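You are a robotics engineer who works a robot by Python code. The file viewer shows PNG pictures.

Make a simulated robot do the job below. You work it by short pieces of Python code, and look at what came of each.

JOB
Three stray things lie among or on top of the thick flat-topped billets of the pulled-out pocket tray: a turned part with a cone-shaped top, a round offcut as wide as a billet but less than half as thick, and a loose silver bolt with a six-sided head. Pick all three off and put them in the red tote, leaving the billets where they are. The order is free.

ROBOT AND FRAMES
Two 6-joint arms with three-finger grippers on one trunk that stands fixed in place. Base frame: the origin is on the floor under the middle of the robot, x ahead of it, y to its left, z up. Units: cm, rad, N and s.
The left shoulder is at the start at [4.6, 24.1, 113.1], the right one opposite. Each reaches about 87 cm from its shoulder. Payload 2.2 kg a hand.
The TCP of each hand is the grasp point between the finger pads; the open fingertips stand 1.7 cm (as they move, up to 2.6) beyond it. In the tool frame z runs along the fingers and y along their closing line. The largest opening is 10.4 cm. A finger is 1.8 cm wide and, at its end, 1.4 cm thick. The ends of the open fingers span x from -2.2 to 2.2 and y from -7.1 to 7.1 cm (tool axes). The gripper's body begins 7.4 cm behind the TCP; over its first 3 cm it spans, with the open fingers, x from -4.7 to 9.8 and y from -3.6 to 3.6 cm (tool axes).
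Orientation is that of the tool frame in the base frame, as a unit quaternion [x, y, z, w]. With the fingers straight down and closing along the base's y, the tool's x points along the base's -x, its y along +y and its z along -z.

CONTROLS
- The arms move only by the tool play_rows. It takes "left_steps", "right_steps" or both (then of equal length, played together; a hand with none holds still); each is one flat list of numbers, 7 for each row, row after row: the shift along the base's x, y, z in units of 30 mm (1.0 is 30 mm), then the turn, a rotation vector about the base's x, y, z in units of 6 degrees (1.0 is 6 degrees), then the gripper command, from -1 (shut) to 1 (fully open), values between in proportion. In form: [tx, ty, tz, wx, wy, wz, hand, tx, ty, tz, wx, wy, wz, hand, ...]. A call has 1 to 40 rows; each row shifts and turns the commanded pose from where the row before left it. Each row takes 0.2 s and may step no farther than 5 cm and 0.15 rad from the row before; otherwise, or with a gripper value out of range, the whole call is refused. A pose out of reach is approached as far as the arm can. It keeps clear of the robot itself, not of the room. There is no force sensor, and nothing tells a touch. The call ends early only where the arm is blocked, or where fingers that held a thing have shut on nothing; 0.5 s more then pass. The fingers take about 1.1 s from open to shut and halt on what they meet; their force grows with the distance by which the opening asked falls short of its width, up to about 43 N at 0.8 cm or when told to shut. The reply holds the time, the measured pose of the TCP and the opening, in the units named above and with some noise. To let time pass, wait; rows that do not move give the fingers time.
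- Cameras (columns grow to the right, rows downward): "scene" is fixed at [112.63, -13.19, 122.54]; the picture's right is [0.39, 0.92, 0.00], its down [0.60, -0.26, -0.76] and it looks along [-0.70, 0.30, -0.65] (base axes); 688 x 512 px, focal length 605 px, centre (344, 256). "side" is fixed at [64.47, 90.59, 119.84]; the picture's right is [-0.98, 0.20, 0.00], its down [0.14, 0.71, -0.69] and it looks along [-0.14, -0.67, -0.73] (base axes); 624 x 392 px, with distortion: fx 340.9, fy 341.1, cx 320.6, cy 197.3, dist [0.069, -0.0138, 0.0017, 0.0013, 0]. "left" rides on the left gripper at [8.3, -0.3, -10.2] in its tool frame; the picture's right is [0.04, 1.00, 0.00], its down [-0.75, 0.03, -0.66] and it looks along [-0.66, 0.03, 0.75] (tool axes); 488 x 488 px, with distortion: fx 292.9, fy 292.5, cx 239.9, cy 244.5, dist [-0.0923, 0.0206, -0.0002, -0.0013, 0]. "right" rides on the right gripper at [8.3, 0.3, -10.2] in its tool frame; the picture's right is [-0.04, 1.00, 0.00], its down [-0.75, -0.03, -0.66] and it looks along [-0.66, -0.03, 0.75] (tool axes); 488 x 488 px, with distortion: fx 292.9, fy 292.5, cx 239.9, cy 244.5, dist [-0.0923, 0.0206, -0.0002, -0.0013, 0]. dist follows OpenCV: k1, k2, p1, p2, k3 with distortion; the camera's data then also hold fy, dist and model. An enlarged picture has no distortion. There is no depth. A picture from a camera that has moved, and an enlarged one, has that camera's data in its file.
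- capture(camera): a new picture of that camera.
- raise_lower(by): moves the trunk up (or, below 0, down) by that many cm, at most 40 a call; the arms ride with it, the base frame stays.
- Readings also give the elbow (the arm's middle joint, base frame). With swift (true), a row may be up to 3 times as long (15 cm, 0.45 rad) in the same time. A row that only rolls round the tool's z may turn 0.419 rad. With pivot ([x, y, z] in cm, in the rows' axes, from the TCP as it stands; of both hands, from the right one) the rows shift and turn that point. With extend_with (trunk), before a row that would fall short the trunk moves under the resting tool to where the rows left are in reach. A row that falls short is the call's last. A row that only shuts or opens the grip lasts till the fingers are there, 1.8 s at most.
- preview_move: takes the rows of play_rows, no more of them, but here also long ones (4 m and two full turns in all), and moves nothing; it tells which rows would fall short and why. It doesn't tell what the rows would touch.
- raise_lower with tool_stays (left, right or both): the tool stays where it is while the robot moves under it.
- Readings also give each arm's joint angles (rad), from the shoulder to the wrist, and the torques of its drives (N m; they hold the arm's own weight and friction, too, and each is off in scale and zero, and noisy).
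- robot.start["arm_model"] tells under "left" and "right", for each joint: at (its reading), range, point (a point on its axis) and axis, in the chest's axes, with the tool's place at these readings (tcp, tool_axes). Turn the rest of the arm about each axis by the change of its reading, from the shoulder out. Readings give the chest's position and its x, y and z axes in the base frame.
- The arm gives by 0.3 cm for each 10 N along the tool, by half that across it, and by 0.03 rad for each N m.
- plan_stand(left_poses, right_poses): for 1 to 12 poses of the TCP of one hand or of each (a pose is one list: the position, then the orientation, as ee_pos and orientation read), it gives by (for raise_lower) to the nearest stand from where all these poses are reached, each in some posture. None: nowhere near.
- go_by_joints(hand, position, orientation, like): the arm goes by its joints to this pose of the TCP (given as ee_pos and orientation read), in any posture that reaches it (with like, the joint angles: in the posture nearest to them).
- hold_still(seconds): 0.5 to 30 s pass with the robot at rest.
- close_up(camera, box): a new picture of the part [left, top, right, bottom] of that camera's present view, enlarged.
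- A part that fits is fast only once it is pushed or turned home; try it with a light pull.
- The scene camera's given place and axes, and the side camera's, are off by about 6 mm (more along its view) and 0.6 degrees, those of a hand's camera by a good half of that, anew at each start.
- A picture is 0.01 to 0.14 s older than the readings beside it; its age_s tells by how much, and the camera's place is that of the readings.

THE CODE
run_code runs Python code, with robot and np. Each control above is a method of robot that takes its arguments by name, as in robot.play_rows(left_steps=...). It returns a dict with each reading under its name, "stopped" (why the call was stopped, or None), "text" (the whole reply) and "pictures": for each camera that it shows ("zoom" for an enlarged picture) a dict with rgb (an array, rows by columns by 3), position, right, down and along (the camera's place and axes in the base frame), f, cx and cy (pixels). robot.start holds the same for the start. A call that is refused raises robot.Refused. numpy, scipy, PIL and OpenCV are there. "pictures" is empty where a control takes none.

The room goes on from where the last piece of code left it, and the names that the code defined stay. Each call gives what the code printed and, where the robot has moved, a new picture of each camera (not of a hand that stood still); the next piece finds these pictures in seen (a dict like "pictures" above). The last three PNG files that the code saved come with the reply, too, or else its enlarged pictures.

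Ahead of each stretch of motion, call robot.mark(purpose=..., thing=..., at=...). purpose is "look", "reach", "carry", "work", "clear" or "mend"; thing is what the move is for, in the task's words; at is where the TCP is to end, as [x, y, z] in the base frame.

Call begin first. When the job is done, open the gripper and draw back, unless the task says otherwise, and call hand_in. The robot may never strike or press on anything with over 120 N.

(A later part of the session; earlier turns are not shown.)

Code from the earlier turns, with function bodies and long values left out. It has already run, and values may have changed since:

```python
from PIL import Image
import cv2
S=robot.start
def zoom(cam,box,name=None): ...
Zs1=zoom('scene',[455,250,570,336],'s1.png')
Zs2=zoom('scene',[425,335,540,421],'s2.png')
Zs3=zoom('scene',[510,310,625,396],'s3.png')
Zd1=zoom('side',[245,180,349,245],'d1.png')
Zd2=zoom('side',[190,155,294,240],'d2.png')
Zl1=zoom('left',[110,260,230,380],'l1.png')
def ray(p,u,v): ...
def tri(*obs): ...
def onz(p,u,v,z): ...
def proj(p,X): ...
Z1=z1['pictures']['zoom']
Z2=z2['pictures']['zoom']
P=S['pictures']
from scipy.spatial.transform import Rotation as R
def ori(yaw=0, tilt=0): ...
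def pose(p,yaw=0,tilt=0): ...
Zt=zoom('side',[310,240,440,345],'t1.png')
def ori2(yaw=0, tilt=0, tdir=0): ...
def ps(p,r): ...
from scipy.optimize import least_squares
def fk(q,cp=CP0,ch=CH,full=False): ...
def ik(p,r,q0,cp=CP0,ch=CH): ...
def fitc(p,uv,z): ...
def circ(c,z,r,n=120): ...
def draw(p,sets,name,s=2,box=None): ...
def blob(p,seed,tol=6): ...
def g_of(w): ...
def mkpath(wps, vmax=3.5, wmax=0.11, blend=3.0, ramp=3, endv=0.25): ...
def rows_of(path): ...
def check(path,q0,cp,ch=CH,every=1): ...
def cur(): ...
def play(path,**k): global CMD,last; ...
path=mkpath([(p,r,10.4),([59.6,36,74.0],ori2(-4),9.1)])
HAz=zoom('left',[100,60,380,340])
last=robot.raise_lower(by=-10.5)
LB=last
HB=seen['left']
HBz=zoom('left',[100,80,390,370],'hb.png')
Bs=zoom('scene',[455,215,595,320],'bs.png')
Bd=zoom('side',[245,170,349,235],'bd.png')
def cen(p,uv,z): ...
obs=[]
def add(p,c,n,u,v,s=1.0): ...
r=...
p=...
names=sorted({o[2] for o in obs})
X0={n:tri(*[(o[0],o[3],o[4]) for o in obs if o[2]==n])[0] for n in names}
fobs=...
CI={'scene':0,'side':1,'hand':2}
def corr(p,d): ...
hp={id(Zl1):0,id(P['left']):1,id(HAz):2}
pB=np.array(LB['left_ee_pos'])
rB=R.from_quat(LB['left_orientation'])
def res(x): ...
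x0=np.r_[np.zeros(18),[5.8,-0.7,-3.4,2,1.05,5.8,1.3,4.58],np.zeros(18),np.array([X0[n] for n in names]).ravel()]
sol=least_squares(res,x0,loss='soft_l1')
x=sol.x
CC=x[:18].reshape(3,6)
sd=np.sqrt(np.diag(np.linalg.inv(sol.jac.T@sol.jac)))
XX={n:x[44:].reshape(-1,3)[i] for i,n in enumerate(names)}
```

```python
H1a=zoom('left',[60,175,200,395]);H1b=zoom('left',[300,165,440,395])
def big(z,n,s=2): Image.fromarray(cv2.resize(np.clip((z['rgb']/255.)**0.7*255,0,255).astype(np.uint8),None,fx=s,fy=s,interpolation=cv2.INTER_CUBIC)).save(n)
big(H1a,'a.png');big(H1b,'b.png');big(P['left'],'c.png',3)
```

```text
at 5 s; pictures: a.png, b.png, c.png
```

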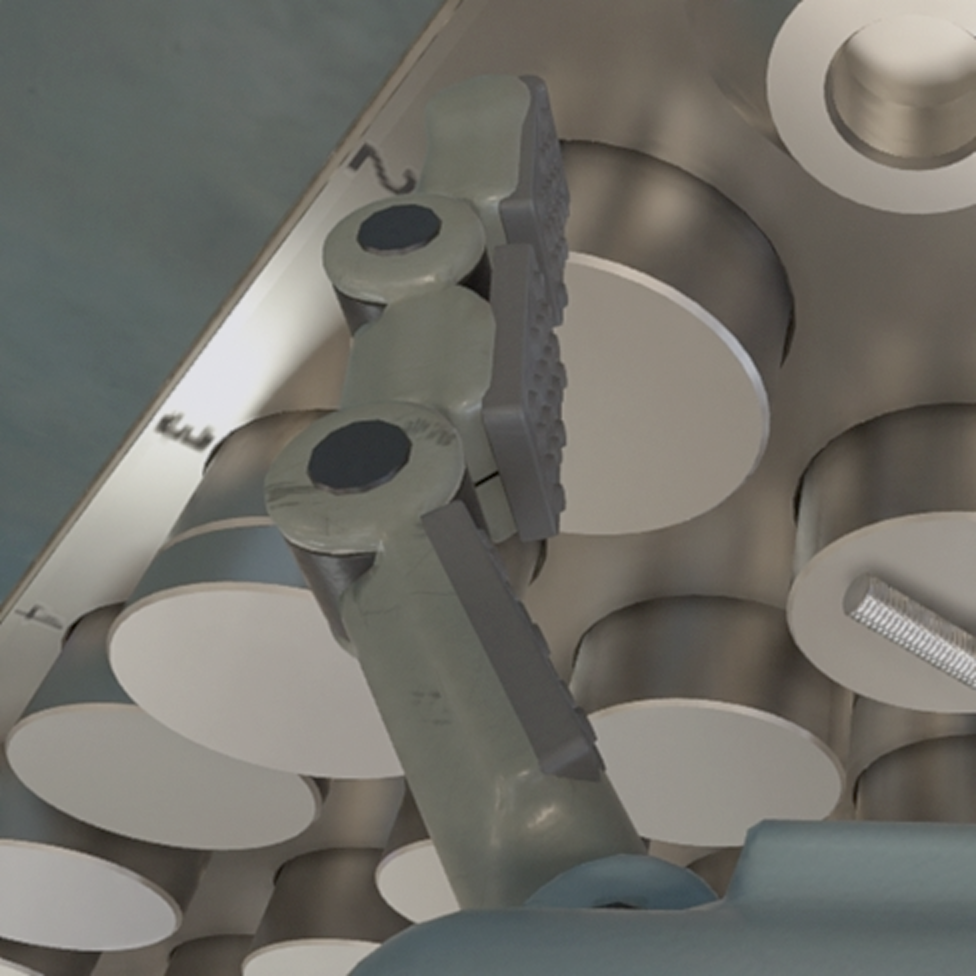

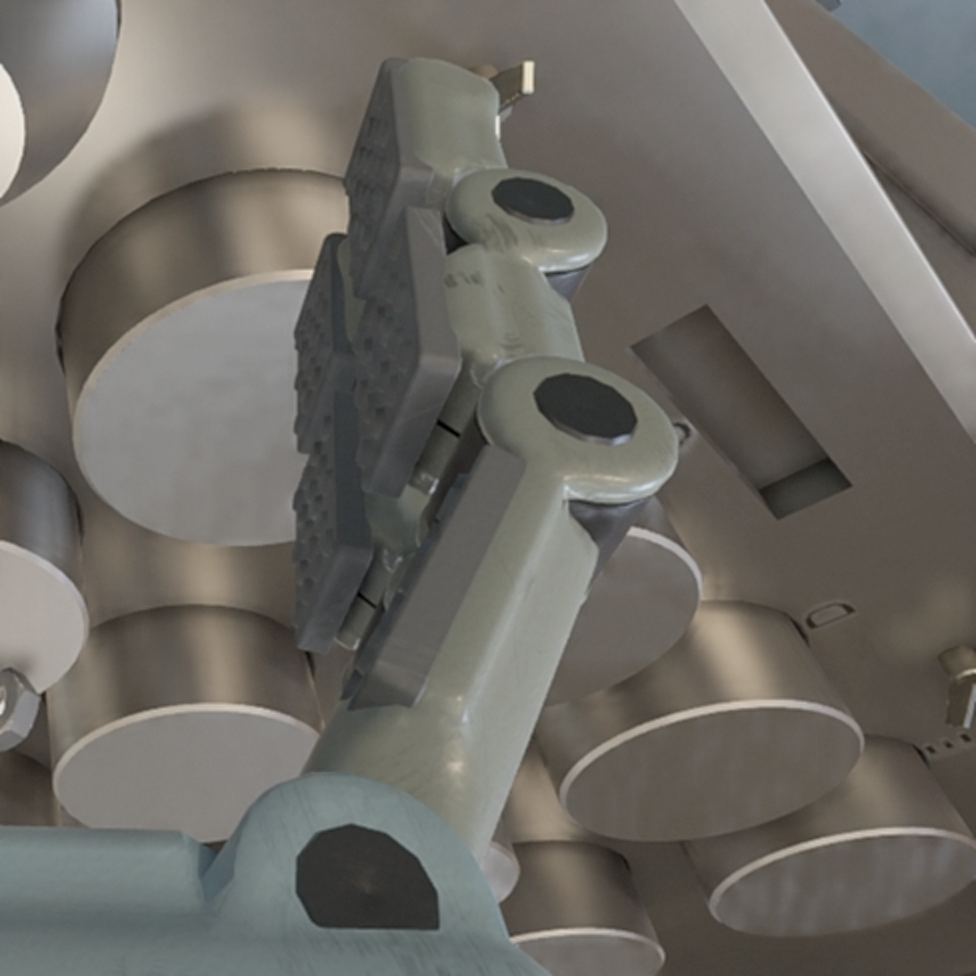

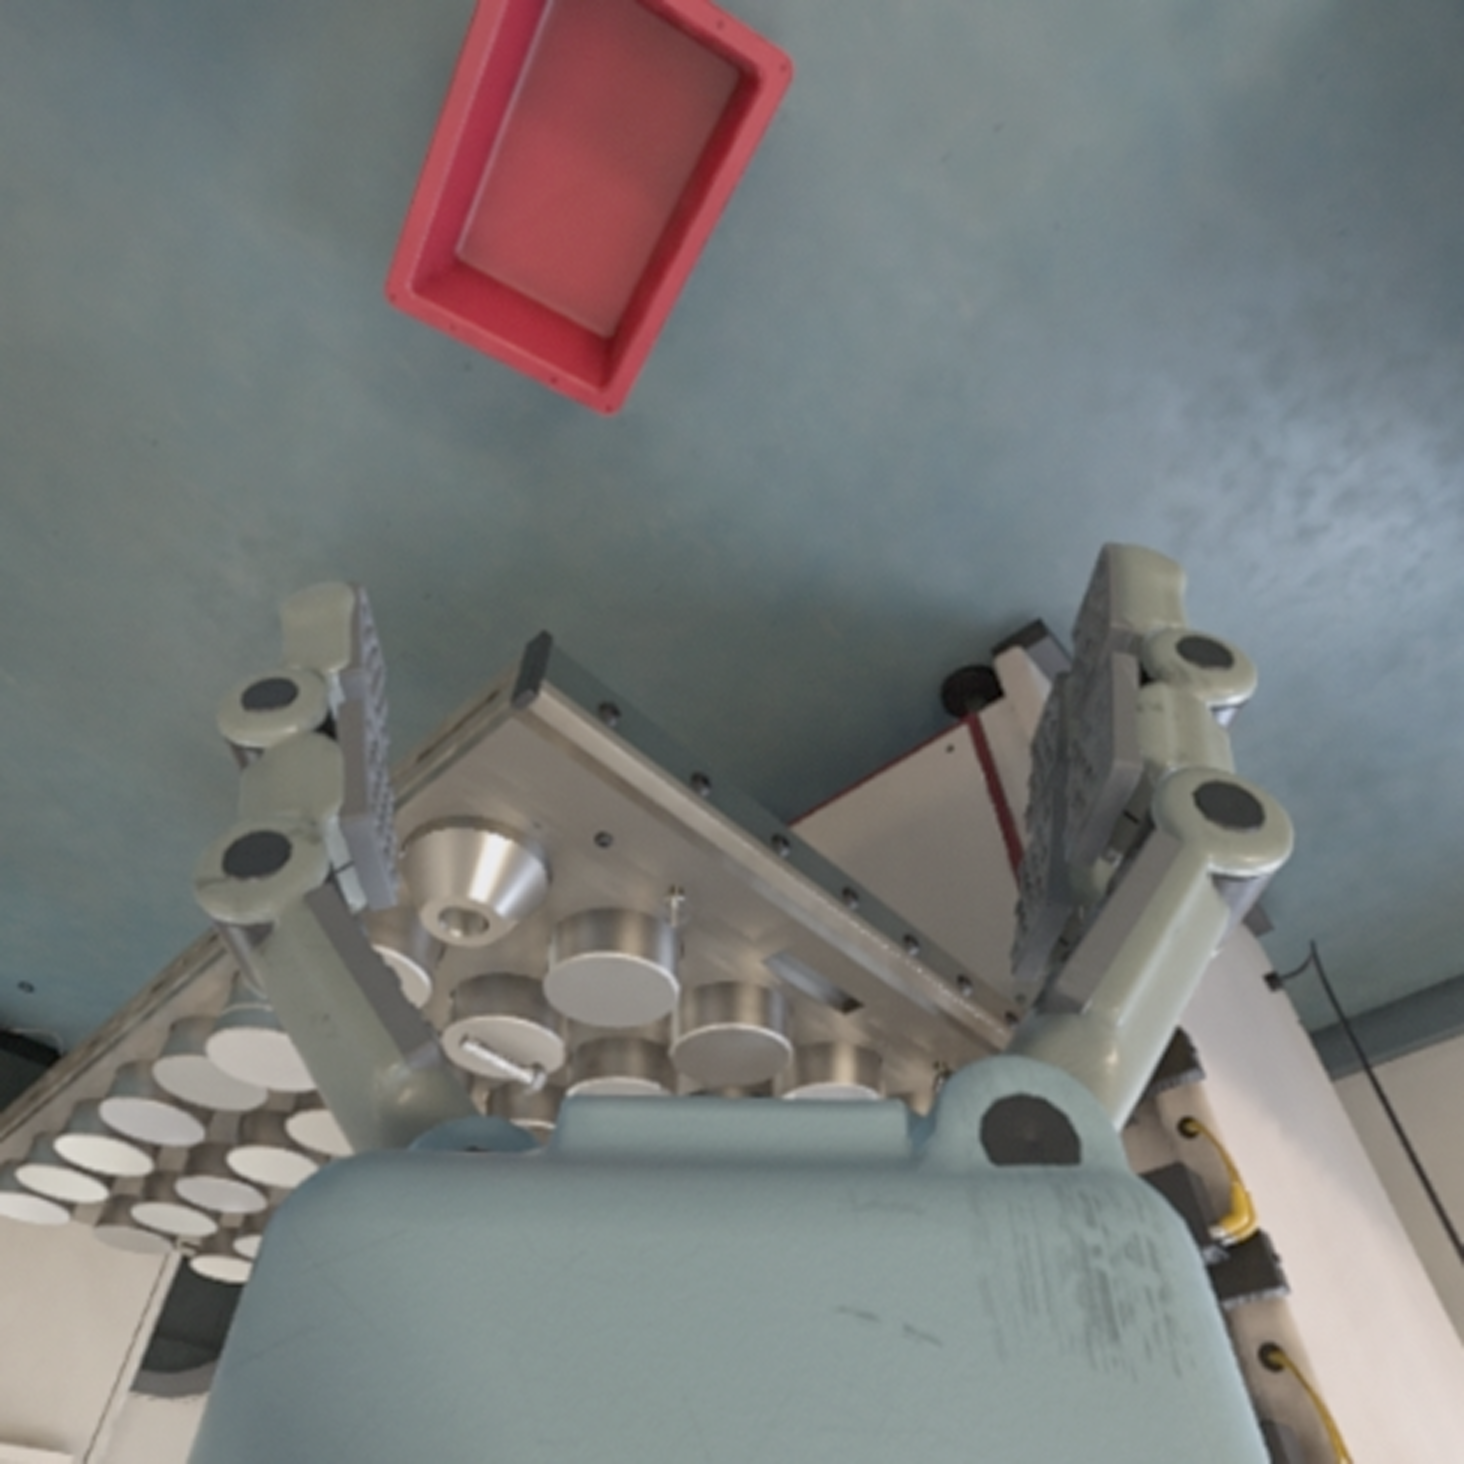

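```python
def res2(x):
    o=res(x);o[-1]=(x[21]-1.95)/0.1;return o
sol=least_squares(res2,x,loss='soft_l1')
x=sol.x;CC=x[:18].reshape(3,6);cov=np.linalg.inv(sol.jac.T@sol.jac);sd=np.sqrt(np.diag(cov))
print(CC[:,:3],np.degrees(CC[:,3:]));print('finger',x[18:26],sd[18:26]);print(np.abs(sol.fun).max())
XX={n:x[44:].reshape(-1,3)[i] for i,n in enumerate(names)}
for i,n in enumerate(names): print(n,XX[n],sd[44:].reshape(-1,3)[i])
i=44+3*names.index('cone')+2;print('rel sd',np.sqrt(cov[i,i]+cov[21,21]+2*cov[i,21]))
def cc(p,c): return corr(p,CC[CI[c]])
def tool_on_x(p,L,u,v,xx,c='hand'):
    o,d=ray(cc(p,c),u,v);r=R.from_quat(L['left_orientation']).inv()
    o=r.apply(o-np.array(L['left_ee_pos']));d=r.apply(d);return o+d*(xx-o[0])/d[0]
cx_,fx_=x[22],x[24]
print('w 9.16 single')
for n,u,v,xx in [('tip',541,78,.9),('padtop',533,202,.9),('dj',399,228,cx_),('mpadbot',532,245,.9),('mpadtop',523,407,.9),('mj',359,456,cx_)]: print(n,tool_on_x(H1a,LB,u/2,v/2,xx))
print('double')
for n,u,v,xx in [('tip',387,59,.9),('padtop',403,168,.9),('dj',533,199,cx_),('mpadbot',407,208,.9),('mpadtop',421,354,.9),('mj',586,407,cx_),('base',367,884,cx_+.35)]: print(n,tool_on_x(H1b,LB,u/2,v/2,xx+fx_))
print('w 10.4 single')
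for n,u,v,xx in [('tip',363,587,.9),('padtop',358,672,.9),('dj',269,693,cx_),('mpadtop',361,817,.9),('mj',256,854,cx_)]: print(n,tool_on_x(P['left'],S,u/3,v/3,xx))
for n,u,v,xx in [('tip',1105,544,.9),('padtop',1112,628,.9),('dj',1204,652,cx_),('mpadtop',1114,760,.9),('mj',1228,804,cx_),('base',1031,1139,cx_+.35)]: print(n,tool_on_x(P['left'],S,u/3,v/3,xx+fx_))
```

```text
[[-0.15 -0.28 -0.6 ]
 [-0.57 -0.12 -0.58]
 [-0.14  0.11 -0.85]] [[-0.54 -0.41  0.55]
 [ 0.05 -0.13 -0.  ]
 [-0.17 -0.02 -0.22]]
finger [ 5.77 -1.13 -4.08  1.99  1.04  5.04  1.33  5.19] [0.05 0.12 0.12 0.11 0.04 0.04 0.03 0.05]
1.6944506850334566
A2 [67.21 28.24 58.38] [0.09 0.1  0.16]
B1 [67.32 42.22 58.38] [0.08 0.07 0.15]
B2 [74.34 35.35 58.33] [0.1  0.06 0.14]
bhead [76.33 37.36 59.31] [0.12 0.09 0.16]
btip [72.47 33.28 58.9 ] [0.1  0.08 0.15]
cone [60.25 35.17 59.04] [0.04 0.03 0.12]
corner [49.64 38.17 55.41] [0.1  0.09 0.17]
off [74.15 21.31 59.9 ] [0.13 0.12 0.17]
screw [57.66 42.   55.7 ] [0.04 0.05 0.13]
t1 [26.7  52.05 10.16] [0.4  0.39 0.85]
t2 [43.72 19.79  9.83] [0.4  0.39 0.74]
wing [60.57 45.72 57.01] [0.06 0.09 0.15]
rel sd 0.05968700764864848
w 9.16 single
tip [ 0.9  -5.23  1.96]
padtop [ 0.9  -4.67 -0.47]
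dj [ 1.04 -5.77 -1.15]
mpadbot [ 0.9  -4.49 -1.17]
mpadtop [ 0.9  -3.97 -3.39]
mj [ 1.04 -5.05 -4.12]
double
tip [2.23 5.22 1.96]
padtop [ 2.23  4.69 -0.45]
dj [ 2.36  5.75 -1.14]
mpadbot [ 2.23  4.51 -1.19]
mpadtop [ 2.23  3.97 -3.39]
mj [ 2.36  5.04 -4.12]
base [ 2.71  2.06 -8.12]
w 10.4 single
tip [ 0.9  -5.87  1.57]
padtop [ 0.9  -5.23 -0.71]
dj [ 1.04 -6.24 -1.43]
mpadtop [ 0.9  -4.3  -3.56]
mj [ 1.04 -5.26 -4.32]
tip [2.23 6.19 1.66]
padtop [ 2.23  5.45 -0.78]
dj [ 2.36  6.47 -1.46]
mpadtop [ 2.23  4.52 -3.52]
mj [ 2.36  5.51 -4.32]
base [ 2.71  2.2  -8.12]
at 5 s; pictures: none, as the robot has not moved
```

```python
for i in range(4):
    c=robot.capture(camera='left');print(c['pictures']['left']['position'],c.get('left_ee_pos'))
print(HB['position'],HBz['position'])
robot.mark(purpose='reach',thing='turned part with a cone-shaped top',at=[60.25,35.17,57.87])
p,r=cur()
path=mkpath([(p,r,9.1),([60.25,35.17,60.8],ori2(-4),8.7),([60.25,35.17,57.87],ori2(-4),8.4)],vmax=1.3,blend=0.8,ramp=2,endv=0.35)
play(path)
LC=last
Cs=zoom('scene',[450,235,565,321]);Cd=zoom('side',[245,180,349,245]);Ch=zoom('left',[90,150,400,400])
big(Cs,'a.png');big(Cd,'b.png');big(Ch,'c.png')
```

```text
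[51.29 36.42 73.69] None
[51.29 36.42 73.69] None
[51.29 36.42 73.69] None
[51.29 36.42 73.69] None
[51.29 36.42 73.69] [51.29 36.42 73.69]
time_s: 6.7
left_ee_pos: [60.29, 35.0, 57.68]
left_orientation: [0.035, 0.999, 0.0, 0.0]
left_width: 8.45
left_joint angles: [0.803, 0.216, 0.0, 1.117, 0.178, -1.74, -0.166]
left_joint torques: [19.74, 5.42, -0.74, 9.11, -0.18, 0.01, 0.13]
left_elbow: [28.7, 31.54, 76.62]
right_ee_pos: [62.91, -24.18, 61.72]
right_orientation: [0.0, 1.0, 0.0, -0.003]
right_width: 10.37
right_joint angles: [0.895, 0.0, 0.0, 1.119, 0.0, -1.826, 0.0]
right_joint torques: [17.18, 0.14, -0.18, 9.55, 0.16, 0.05, -0.11]
right_elbow: [31.56, -23.99, 78.29]
left joints allow a turn about the tool's z of: [2.793, -3.142]
trunk travel left (down, up): [-22.0, 52.2]
chest position: [5.14, -0.01, 102.69]
chest axes: [[0.9816, -0.0001, -0.1911], [0.0001, 1.0, 0.0], [0.1911, 0.0, 0.9816]]
at 7 s; pictures: scene, left, side, a.png, b.png, c.png
```

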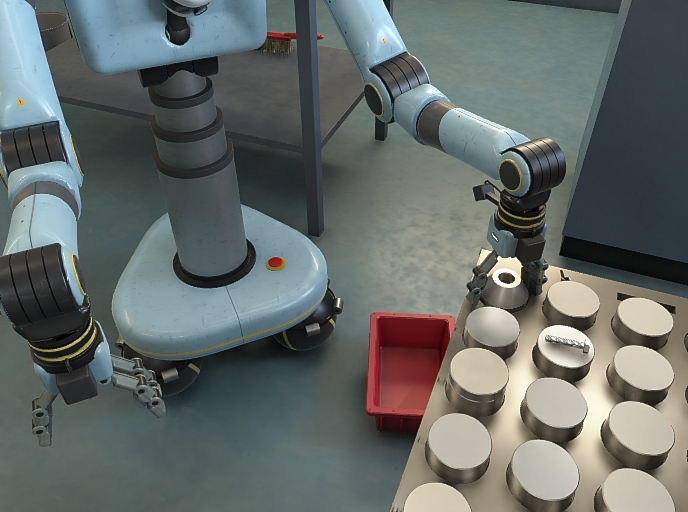

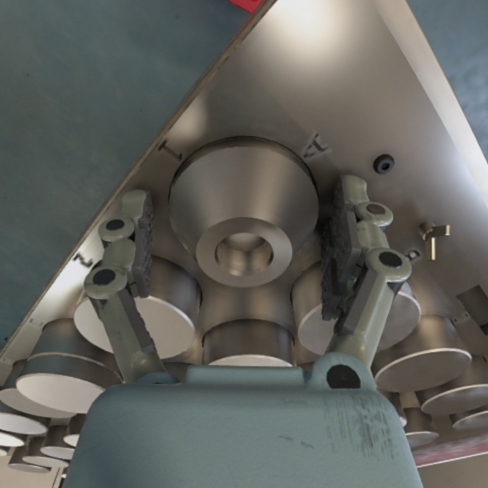

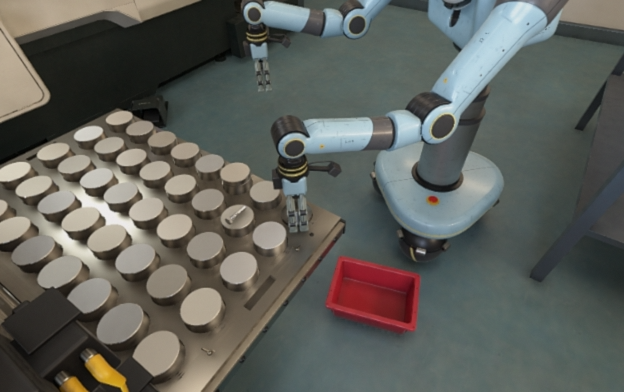

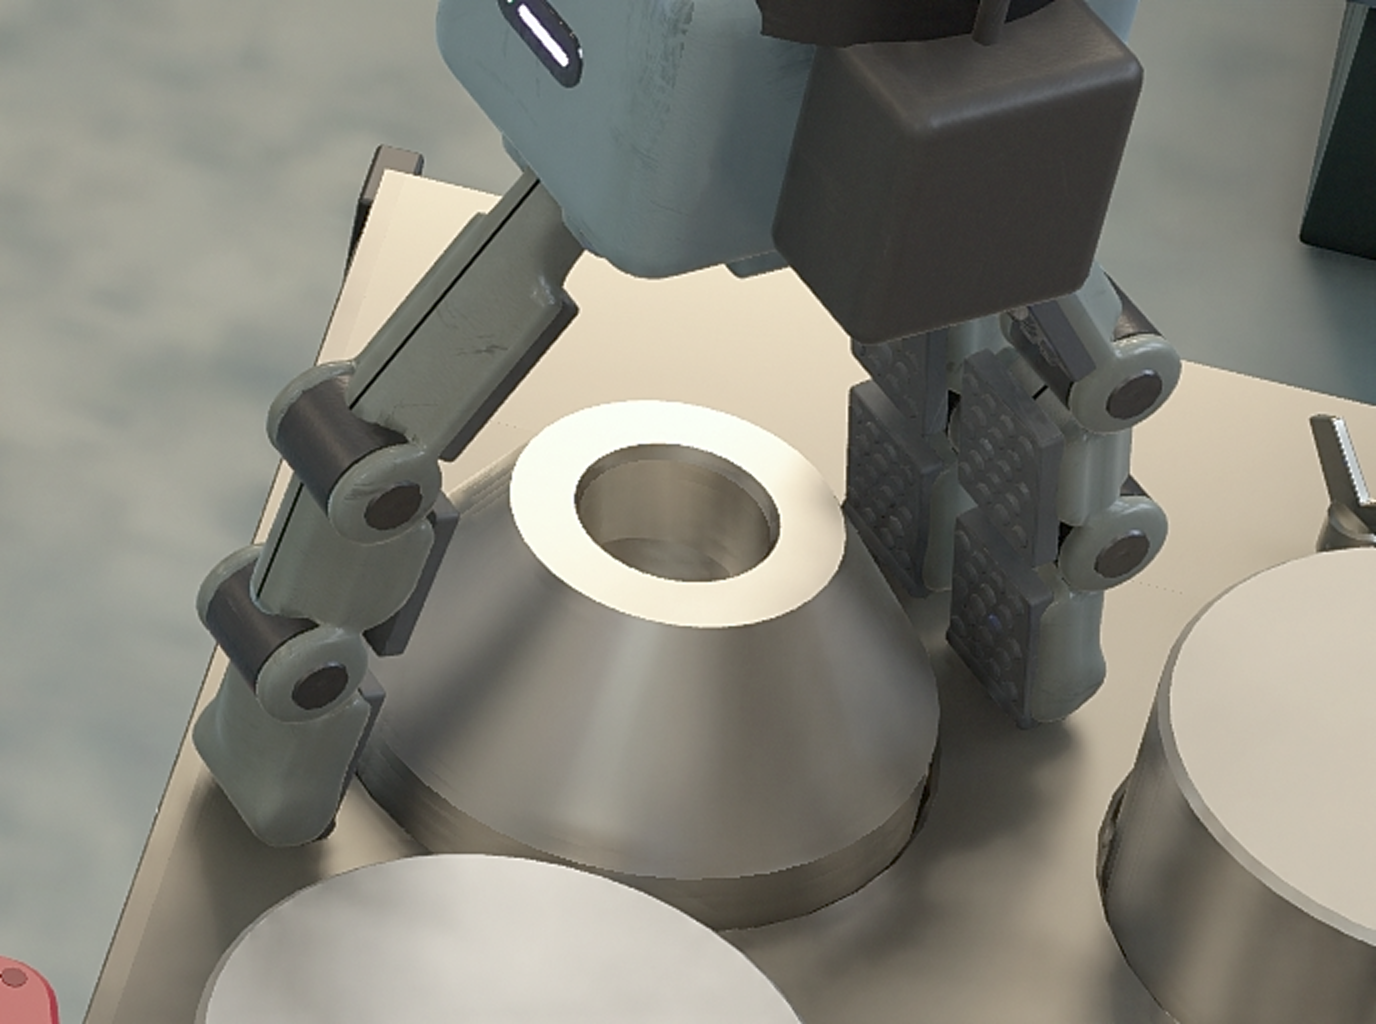

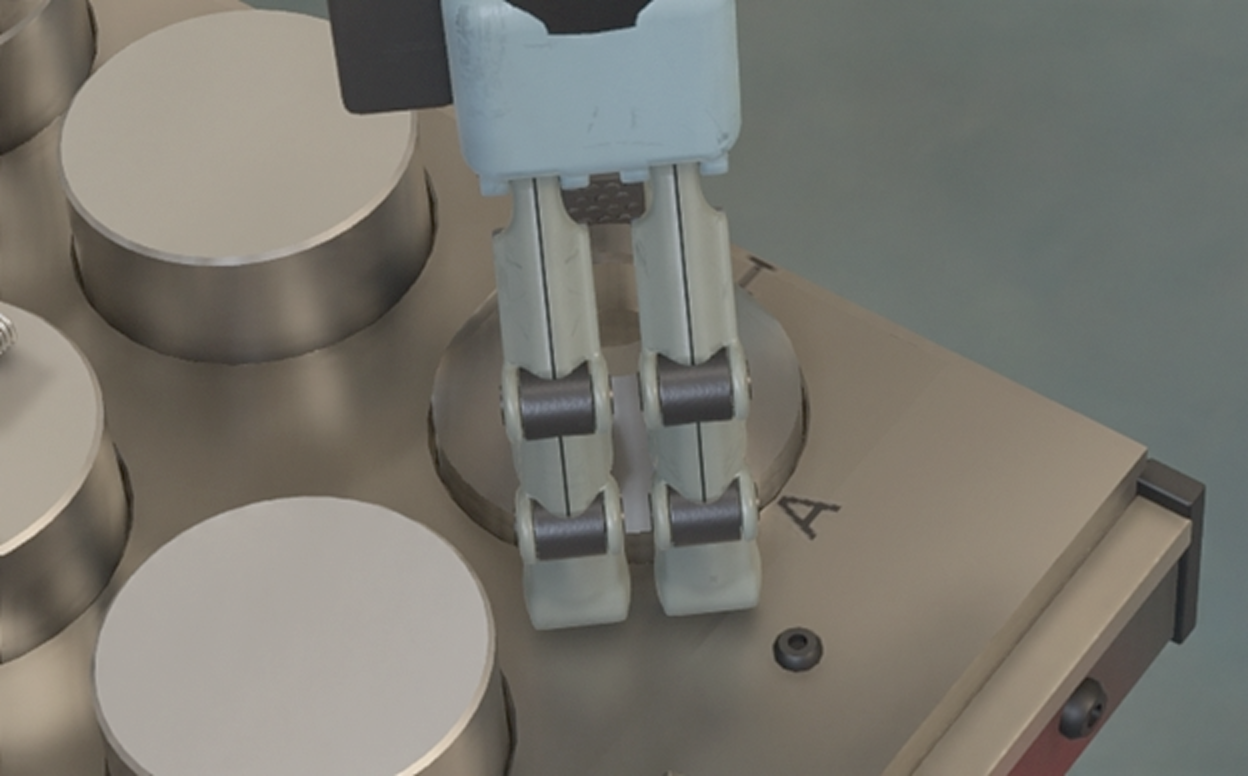

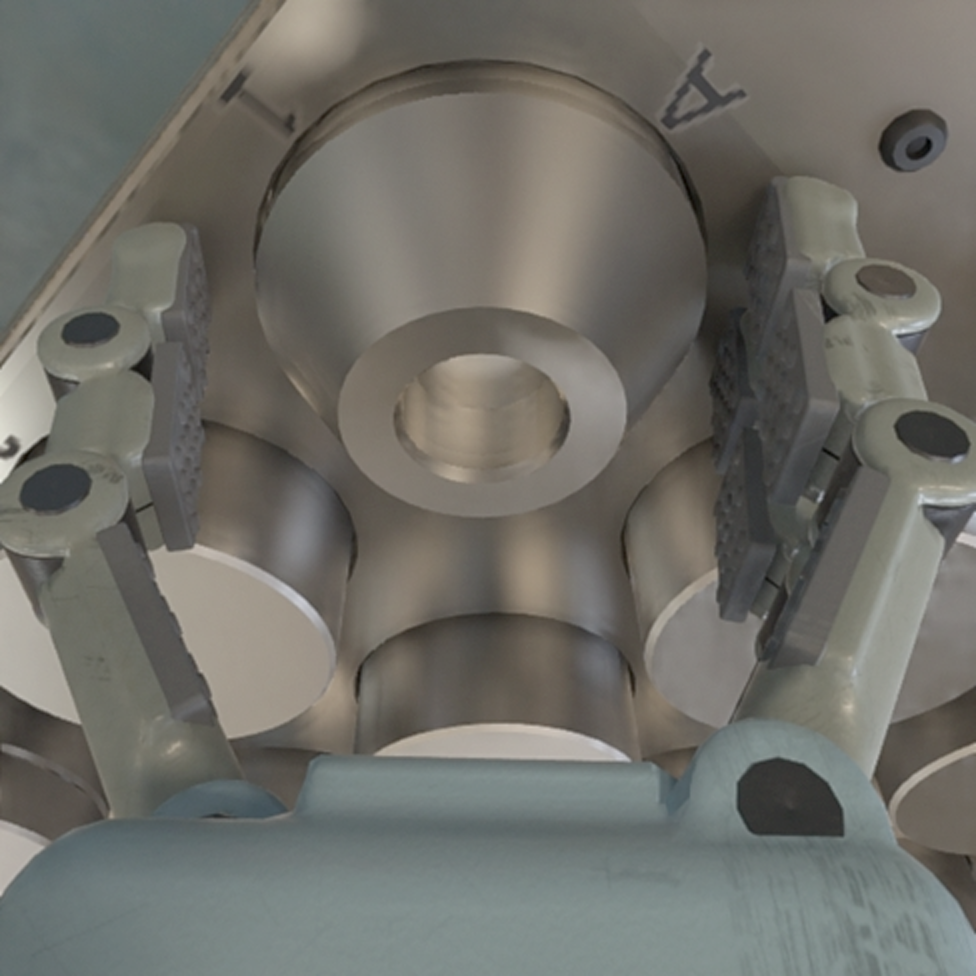

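```python
rC=R.from_quat(LC['left_orientation'])
f_=[tool_on_x(Ch,LC,u/2,v/2,xx) for u,v,xx in [(90,328,cx_),(55,487,cx_),(885,281,cx_+fx_),(932,434,cx_+fx_),(776,177,.9+fx_)]]
print(np.array(f_))
def handfit(pairs,r,p0):
    s=least_squares(lambda t:np.concatenate([proj(p,t+r.apply(f))[0]-[u,v] for p,f,u,v in pairs]),p0);return s.x,s.fun
m=np.array([-1,1,1]);cs_=cc(Cs,'scene');cd_=cc(Cd,'side')
print(handfit([(cs_,f_[0]*m,320/2,685/2),(cs_,f_[1]*m,393/2,505/2),(cs_,f_[2]*m,1122/2,555/2),(cs_,f_[3]*m,1134/2,395/2),(cs_,f_[4]*m,1022/2,727/2),
 (cd_,f_[3]*m,501/2,407/2),(cd_,f_[3],750/2,381/2),(cd_,f_[2]*m,516/2,533/2),(cd_,f_[2],758/2,507/2)],rC,LC['left_ee_pos']))
print(fitc(cc(Ch,'hand'),np.array([(338,415),(482,307),(627,412),(480,517)])/2,59.04))
print(onz(cc(Ch,'hand'),919/2,146/2,55.7),XX['screw'])
```

```text
[[ 1.04 -5.43 -0.87]
 [ 1.04 -4.84 -3.91]
 [ 2.36  5.56 -0.95]
 [ 2.36  5.01 -3.94]
 [ 2.23  4.94  2.23]]
(array([60.08, 34.98, 57.61]), array([-3.29,  3.42, -2.37,  0.73,  2.33, -1.15,  1.88, -2.08,  4.17,  2.05,  1.93, -0.35,  1.5 ,  0.66,  0.9 , -2.21,  1.13, -1.24]))
(array([60.43, 35.22]), np.float64(2.1305755712014625), np.float64(0.008537414241566843))
[57.81 42.12 55.7 ] [57.66 42.   55.7 ]
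at 7 s; pictures: none, as the robot has not moved
```

```python
robot.mark(purpose='reach',thing='turned part with a cone-shaped top',at=[60.3,35.2,57.8])
last=robot.play_rows(left_steps=[0.08/3,0.2/3,0.1/3,0,0,0,-1, 0,0,0,0,0,0,-1]);print(last['text'])
LD=last
Ds=zoom('scene',[450,235,565,321]);Dh=zoom('left',[90,150,400,400])
big(Ds,'a.png');big(Dh,'c.png')
```

```text
time_s: 7.8
left_ee_pos: [60.15, 35.25, 57.76]
left_orientation: [0.035, 0.999, -0.001, 0.002]
left_width: 7.27
left_joint angles: [0.805, 0.222, 0.0, 1.121, 0.183, -1.738, -0.166]
left_joint torques: [19.27, 4.78, -0.75, 8.22, -0.07, 0.47, 0.05]
left_elbow: [28.67, 31.92, 76.59]
right_ee_pos: [62.89, -24.19, 61.72]
right_orientation: [0.0, 1.0, 0.0, -0.003]
right_width: 10.37
right_joint angles: [0.895, 0.0, 0.0, 1.119, 0.0, -1.826, 0.0]
right_joint torques: [17.6, -0.01, 0.1, 9.52, 0.11, 0.03, -0.16]
right_elbow: [31.56, -23.99, 78.29]
left joints allow a turn about the tool's z of: [2.793, -3.142]
trunk travel left (down, up): [-22.0, 52.2]
chest position: [5.11, -0.02, 102.69]
chest axes: [[0.9816, 0.0, -0.1908], [0.0, 1.0, 0.0001], [0.1908, -0.0001, 0.9816]]
at 8 s; pictures: scene, left, side, a.png, c.png
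```

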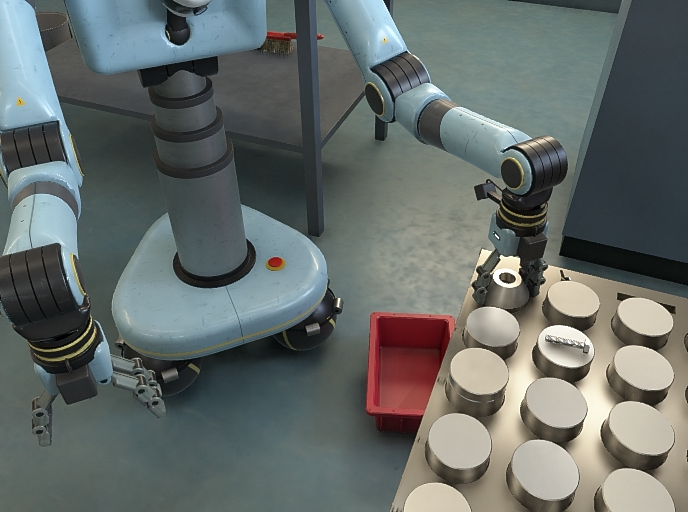

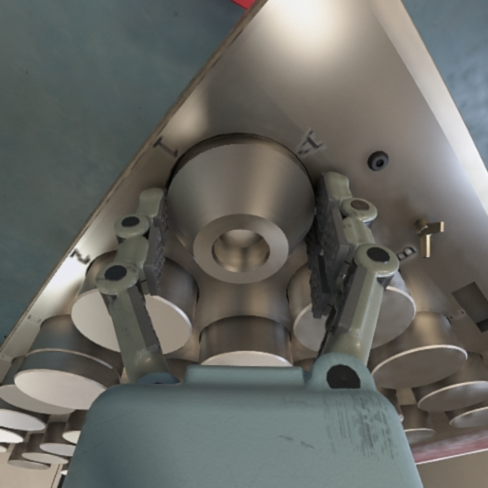

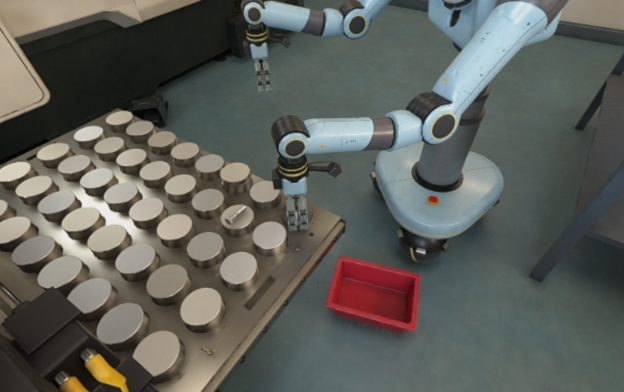

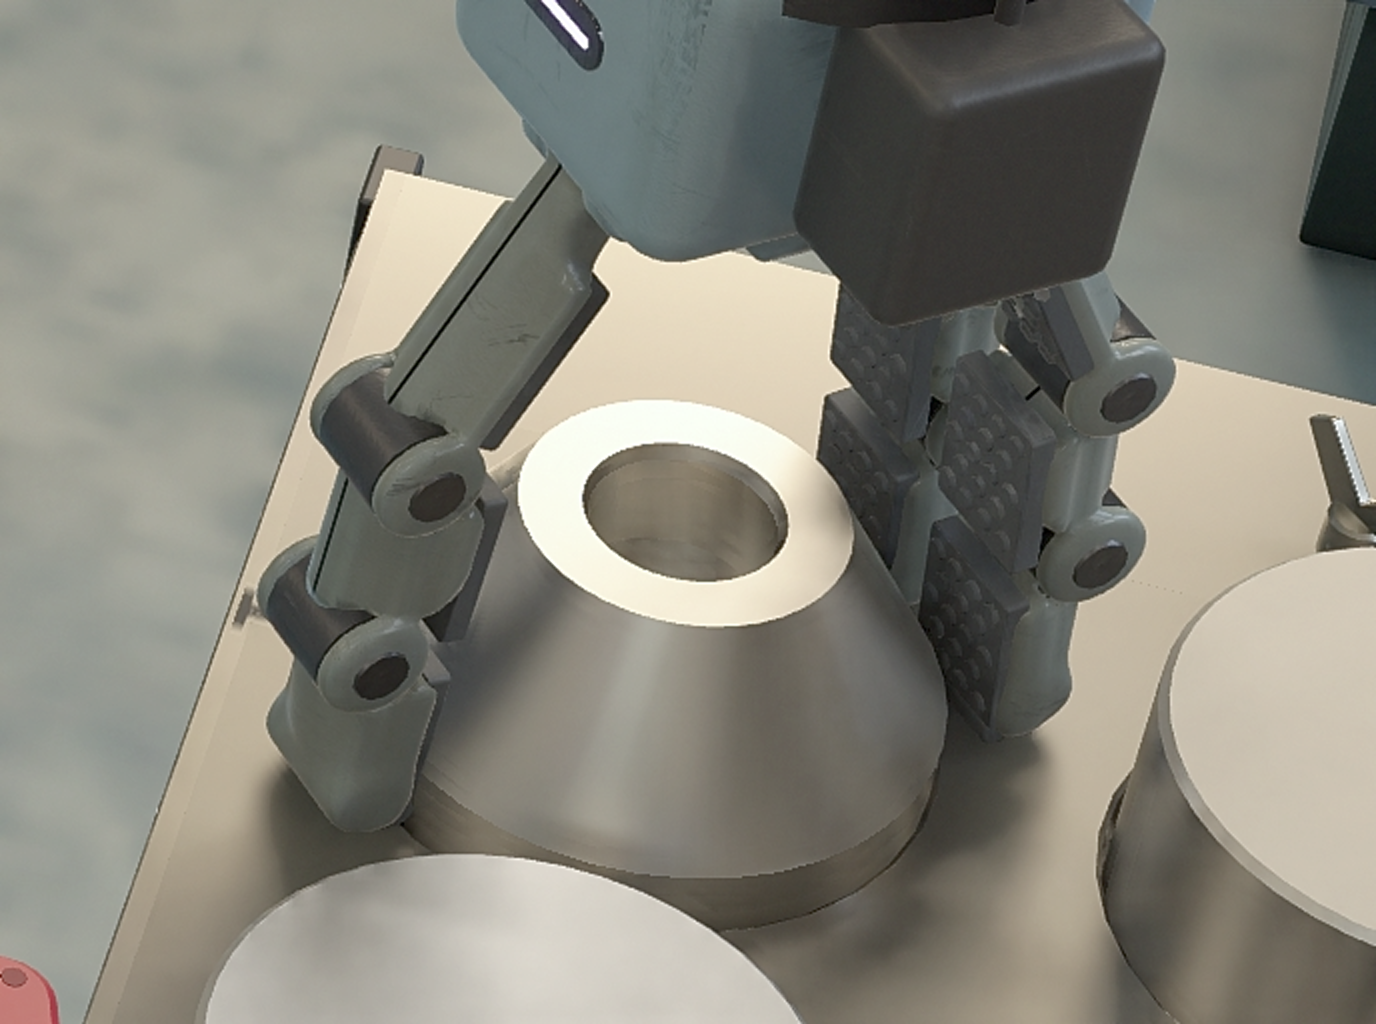

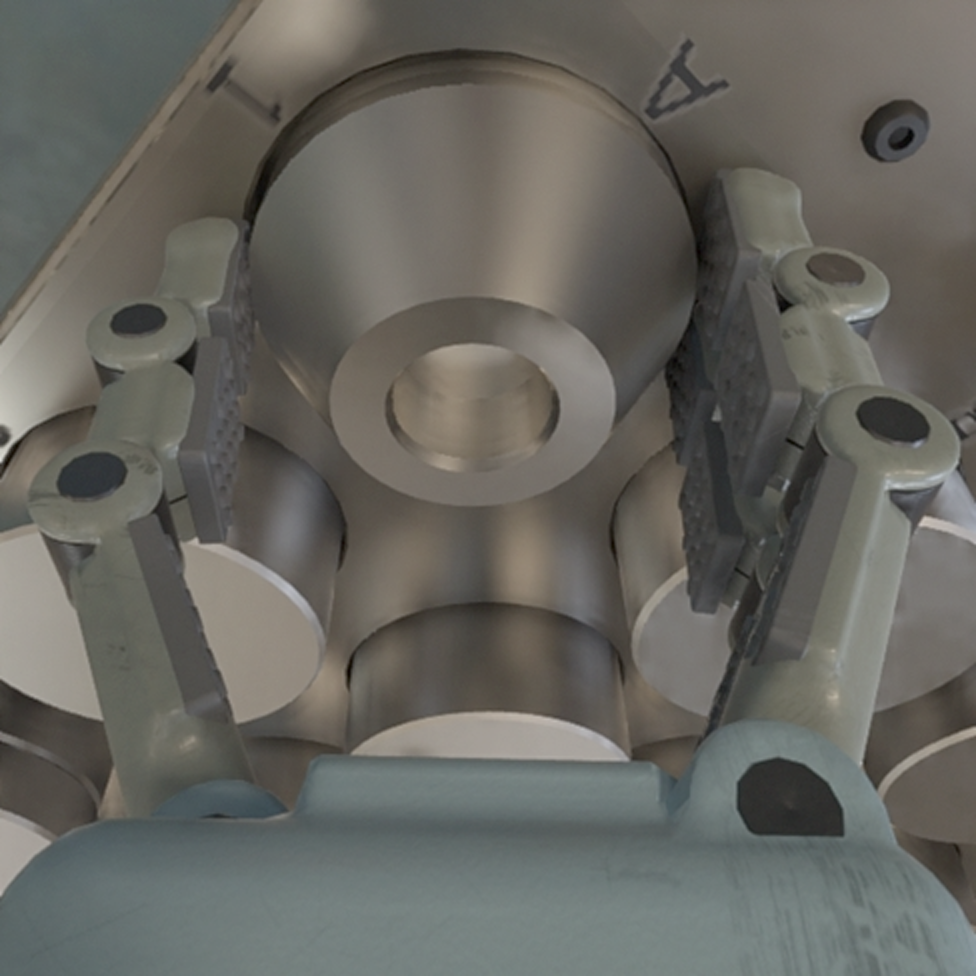

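```python
robot.mark(purpose='carry',thing='turned part with a cone-shaped top',at=[60.2,35.25,62.3])
p,r=cur()
play(mkpath([(p,r,0),(p+[0,0,4.6],r,0)],vmax=1.1,ramp=2,endv=0.35))
LE=last
Es=zoom('scene',[450,215,590,320]);Eh=zoom('left',[90,150,400,400]);Ed=zoom('side',[245,170,349,235])
big(Es,'a.png');big(Eh,'c.png');big(Ed,'b.png')
```

```text
time_s: 9.5
left_ee_pos: [60.36, 35.28, 62.38]
left_orientation: [0.035, 0.999, -0.001, 0.002]
left_width: 7.27
left_joint angles: [0.829, 0.236, 0.0, 1.22, 0.197, -1.861, -0.154]
left_joint torques: [23.18, 5.57, -1.16, 10.08, 0.04, 0.04, 0.09]
left_elbow: [29.09, 32.06, 77.17]
right_ee_pos: [62.93, -24.17, 61.71]
right_orientation: [0.0, 1.0, 0.0, -0.003]
right_width: 10.37
right_joint angles: [0.895, 0.0, 0.0, 1.119, 0.0, -1.827, 0.0]
right_joint torques: [16.93, 0.94, 0.09, 9.86, 0.18, 0.09, -0.06]
right_elbow: [31.56, -23.99, 78.29]
left joints allow a turn about the tool's z of: [2.793, -3.142]
trunk travel left (down, up): [-22.0, 52.2]
chest position: [5.17, 0.01, 102.68]
chest axes: [[0.9815, 0.0, -0.1915], [0.0, 1.0, -0.0002], [0.1915, 0.0002, 0.9815]]
at 10 s; pictures: scene, left, side, a.png, c.png, b.png
```

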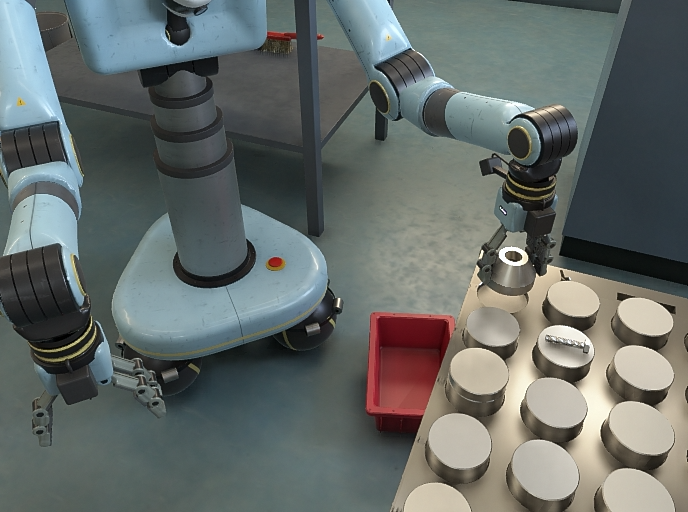

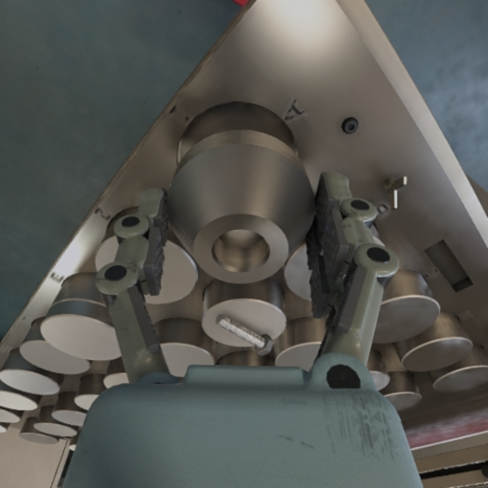

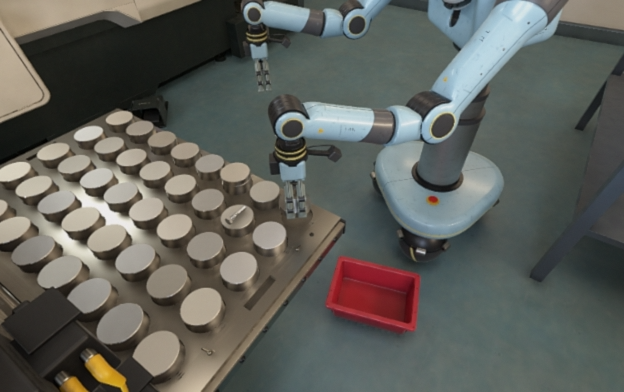

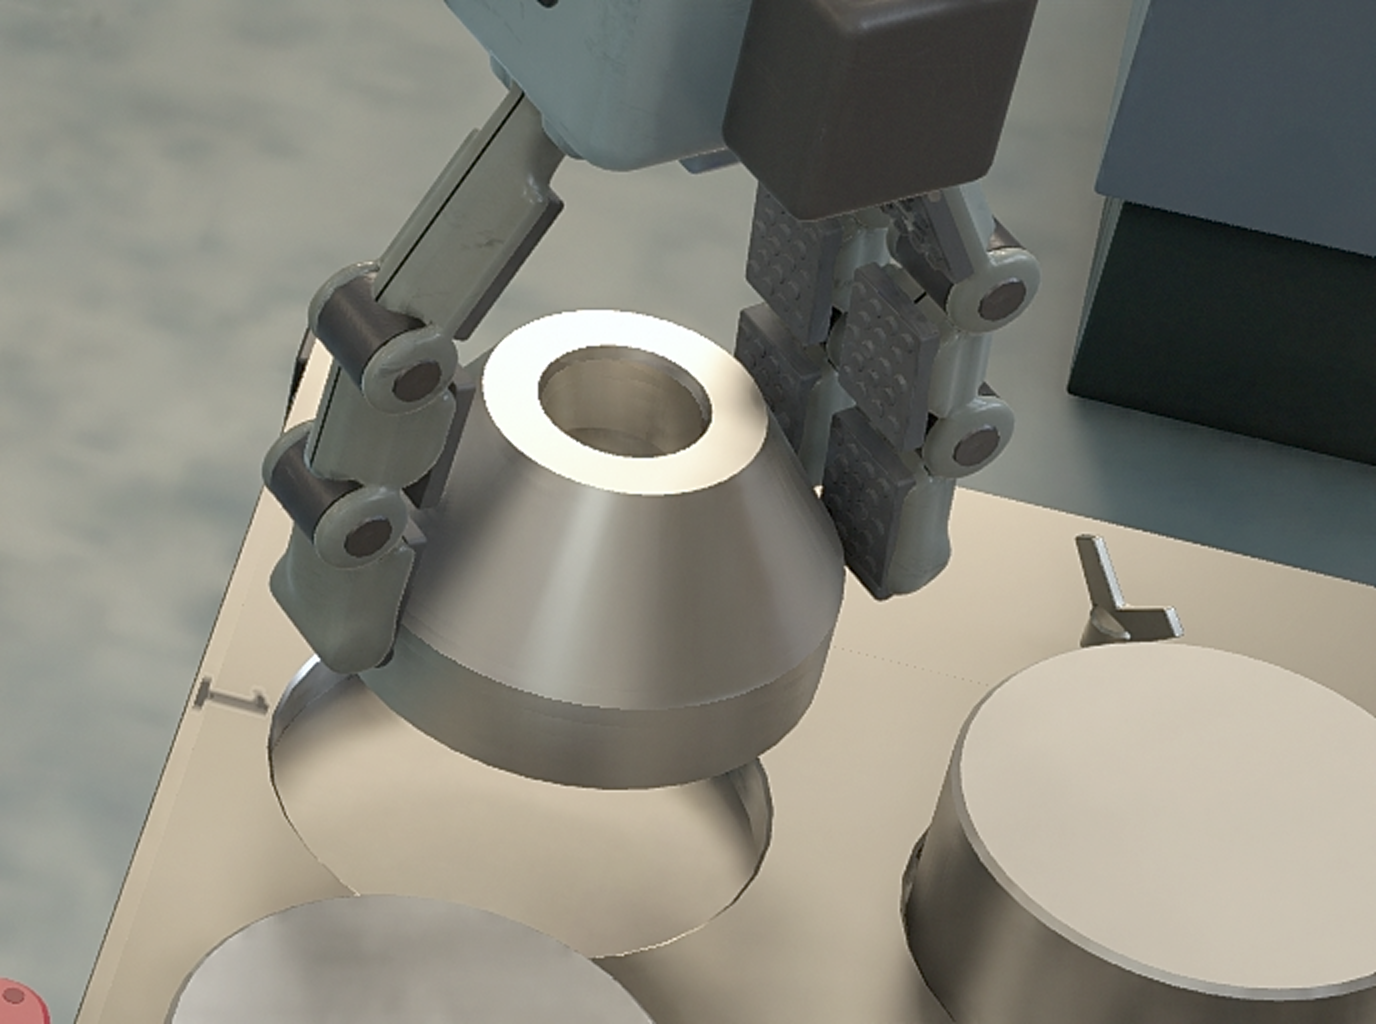

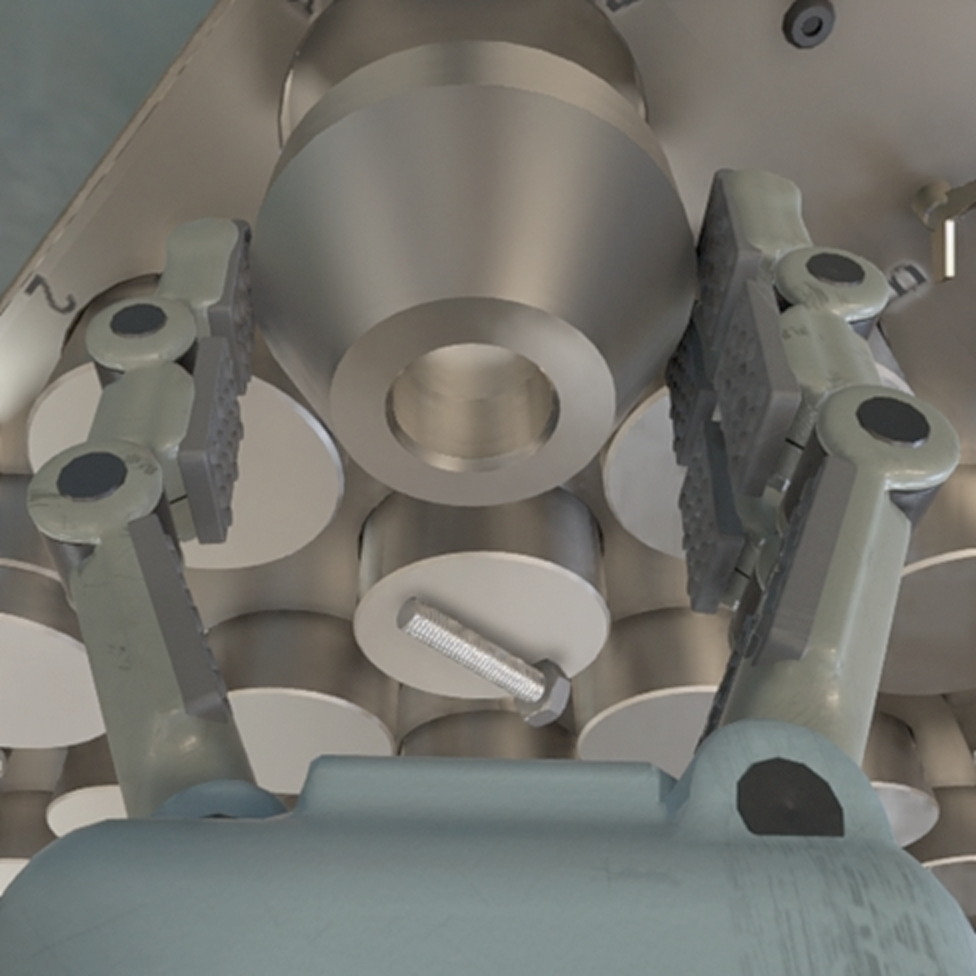

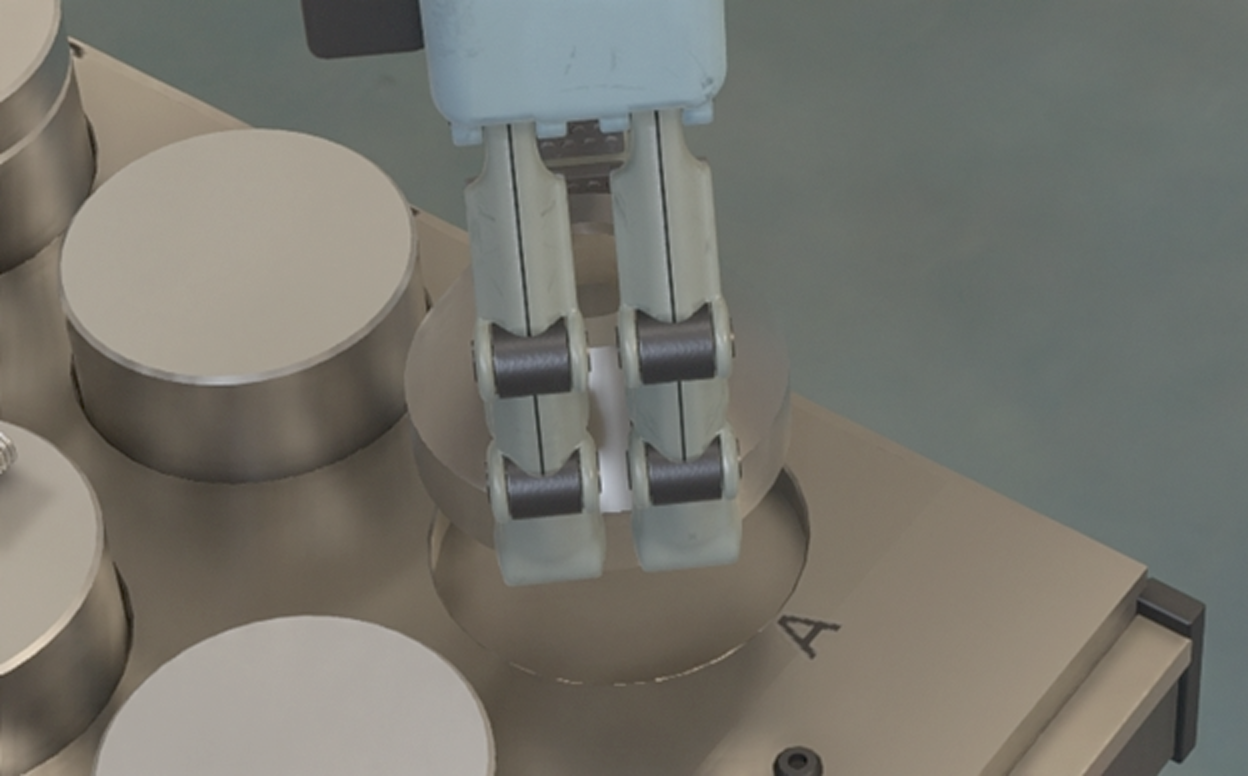

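```python
Ts=zoom('scene',[330,305,500,435]);big(Ts,'a.png');big(Zt,'b.png')
ce=cc(Es,'scene');c=fitc(ce,blob(Es,(255,195),25),63.64);print(c)
draw(ce,[circ(c[0],63.64-2.8,3.8),circ(c[0],63.64-4.4,3.8)],'c.png')
```

```text
(array([60.37, 35.21]), np.float64(1.7558010820993193), np.float64(0.5893720338504995))
at 10 s; pictures: a.png, b.png, c.png
```

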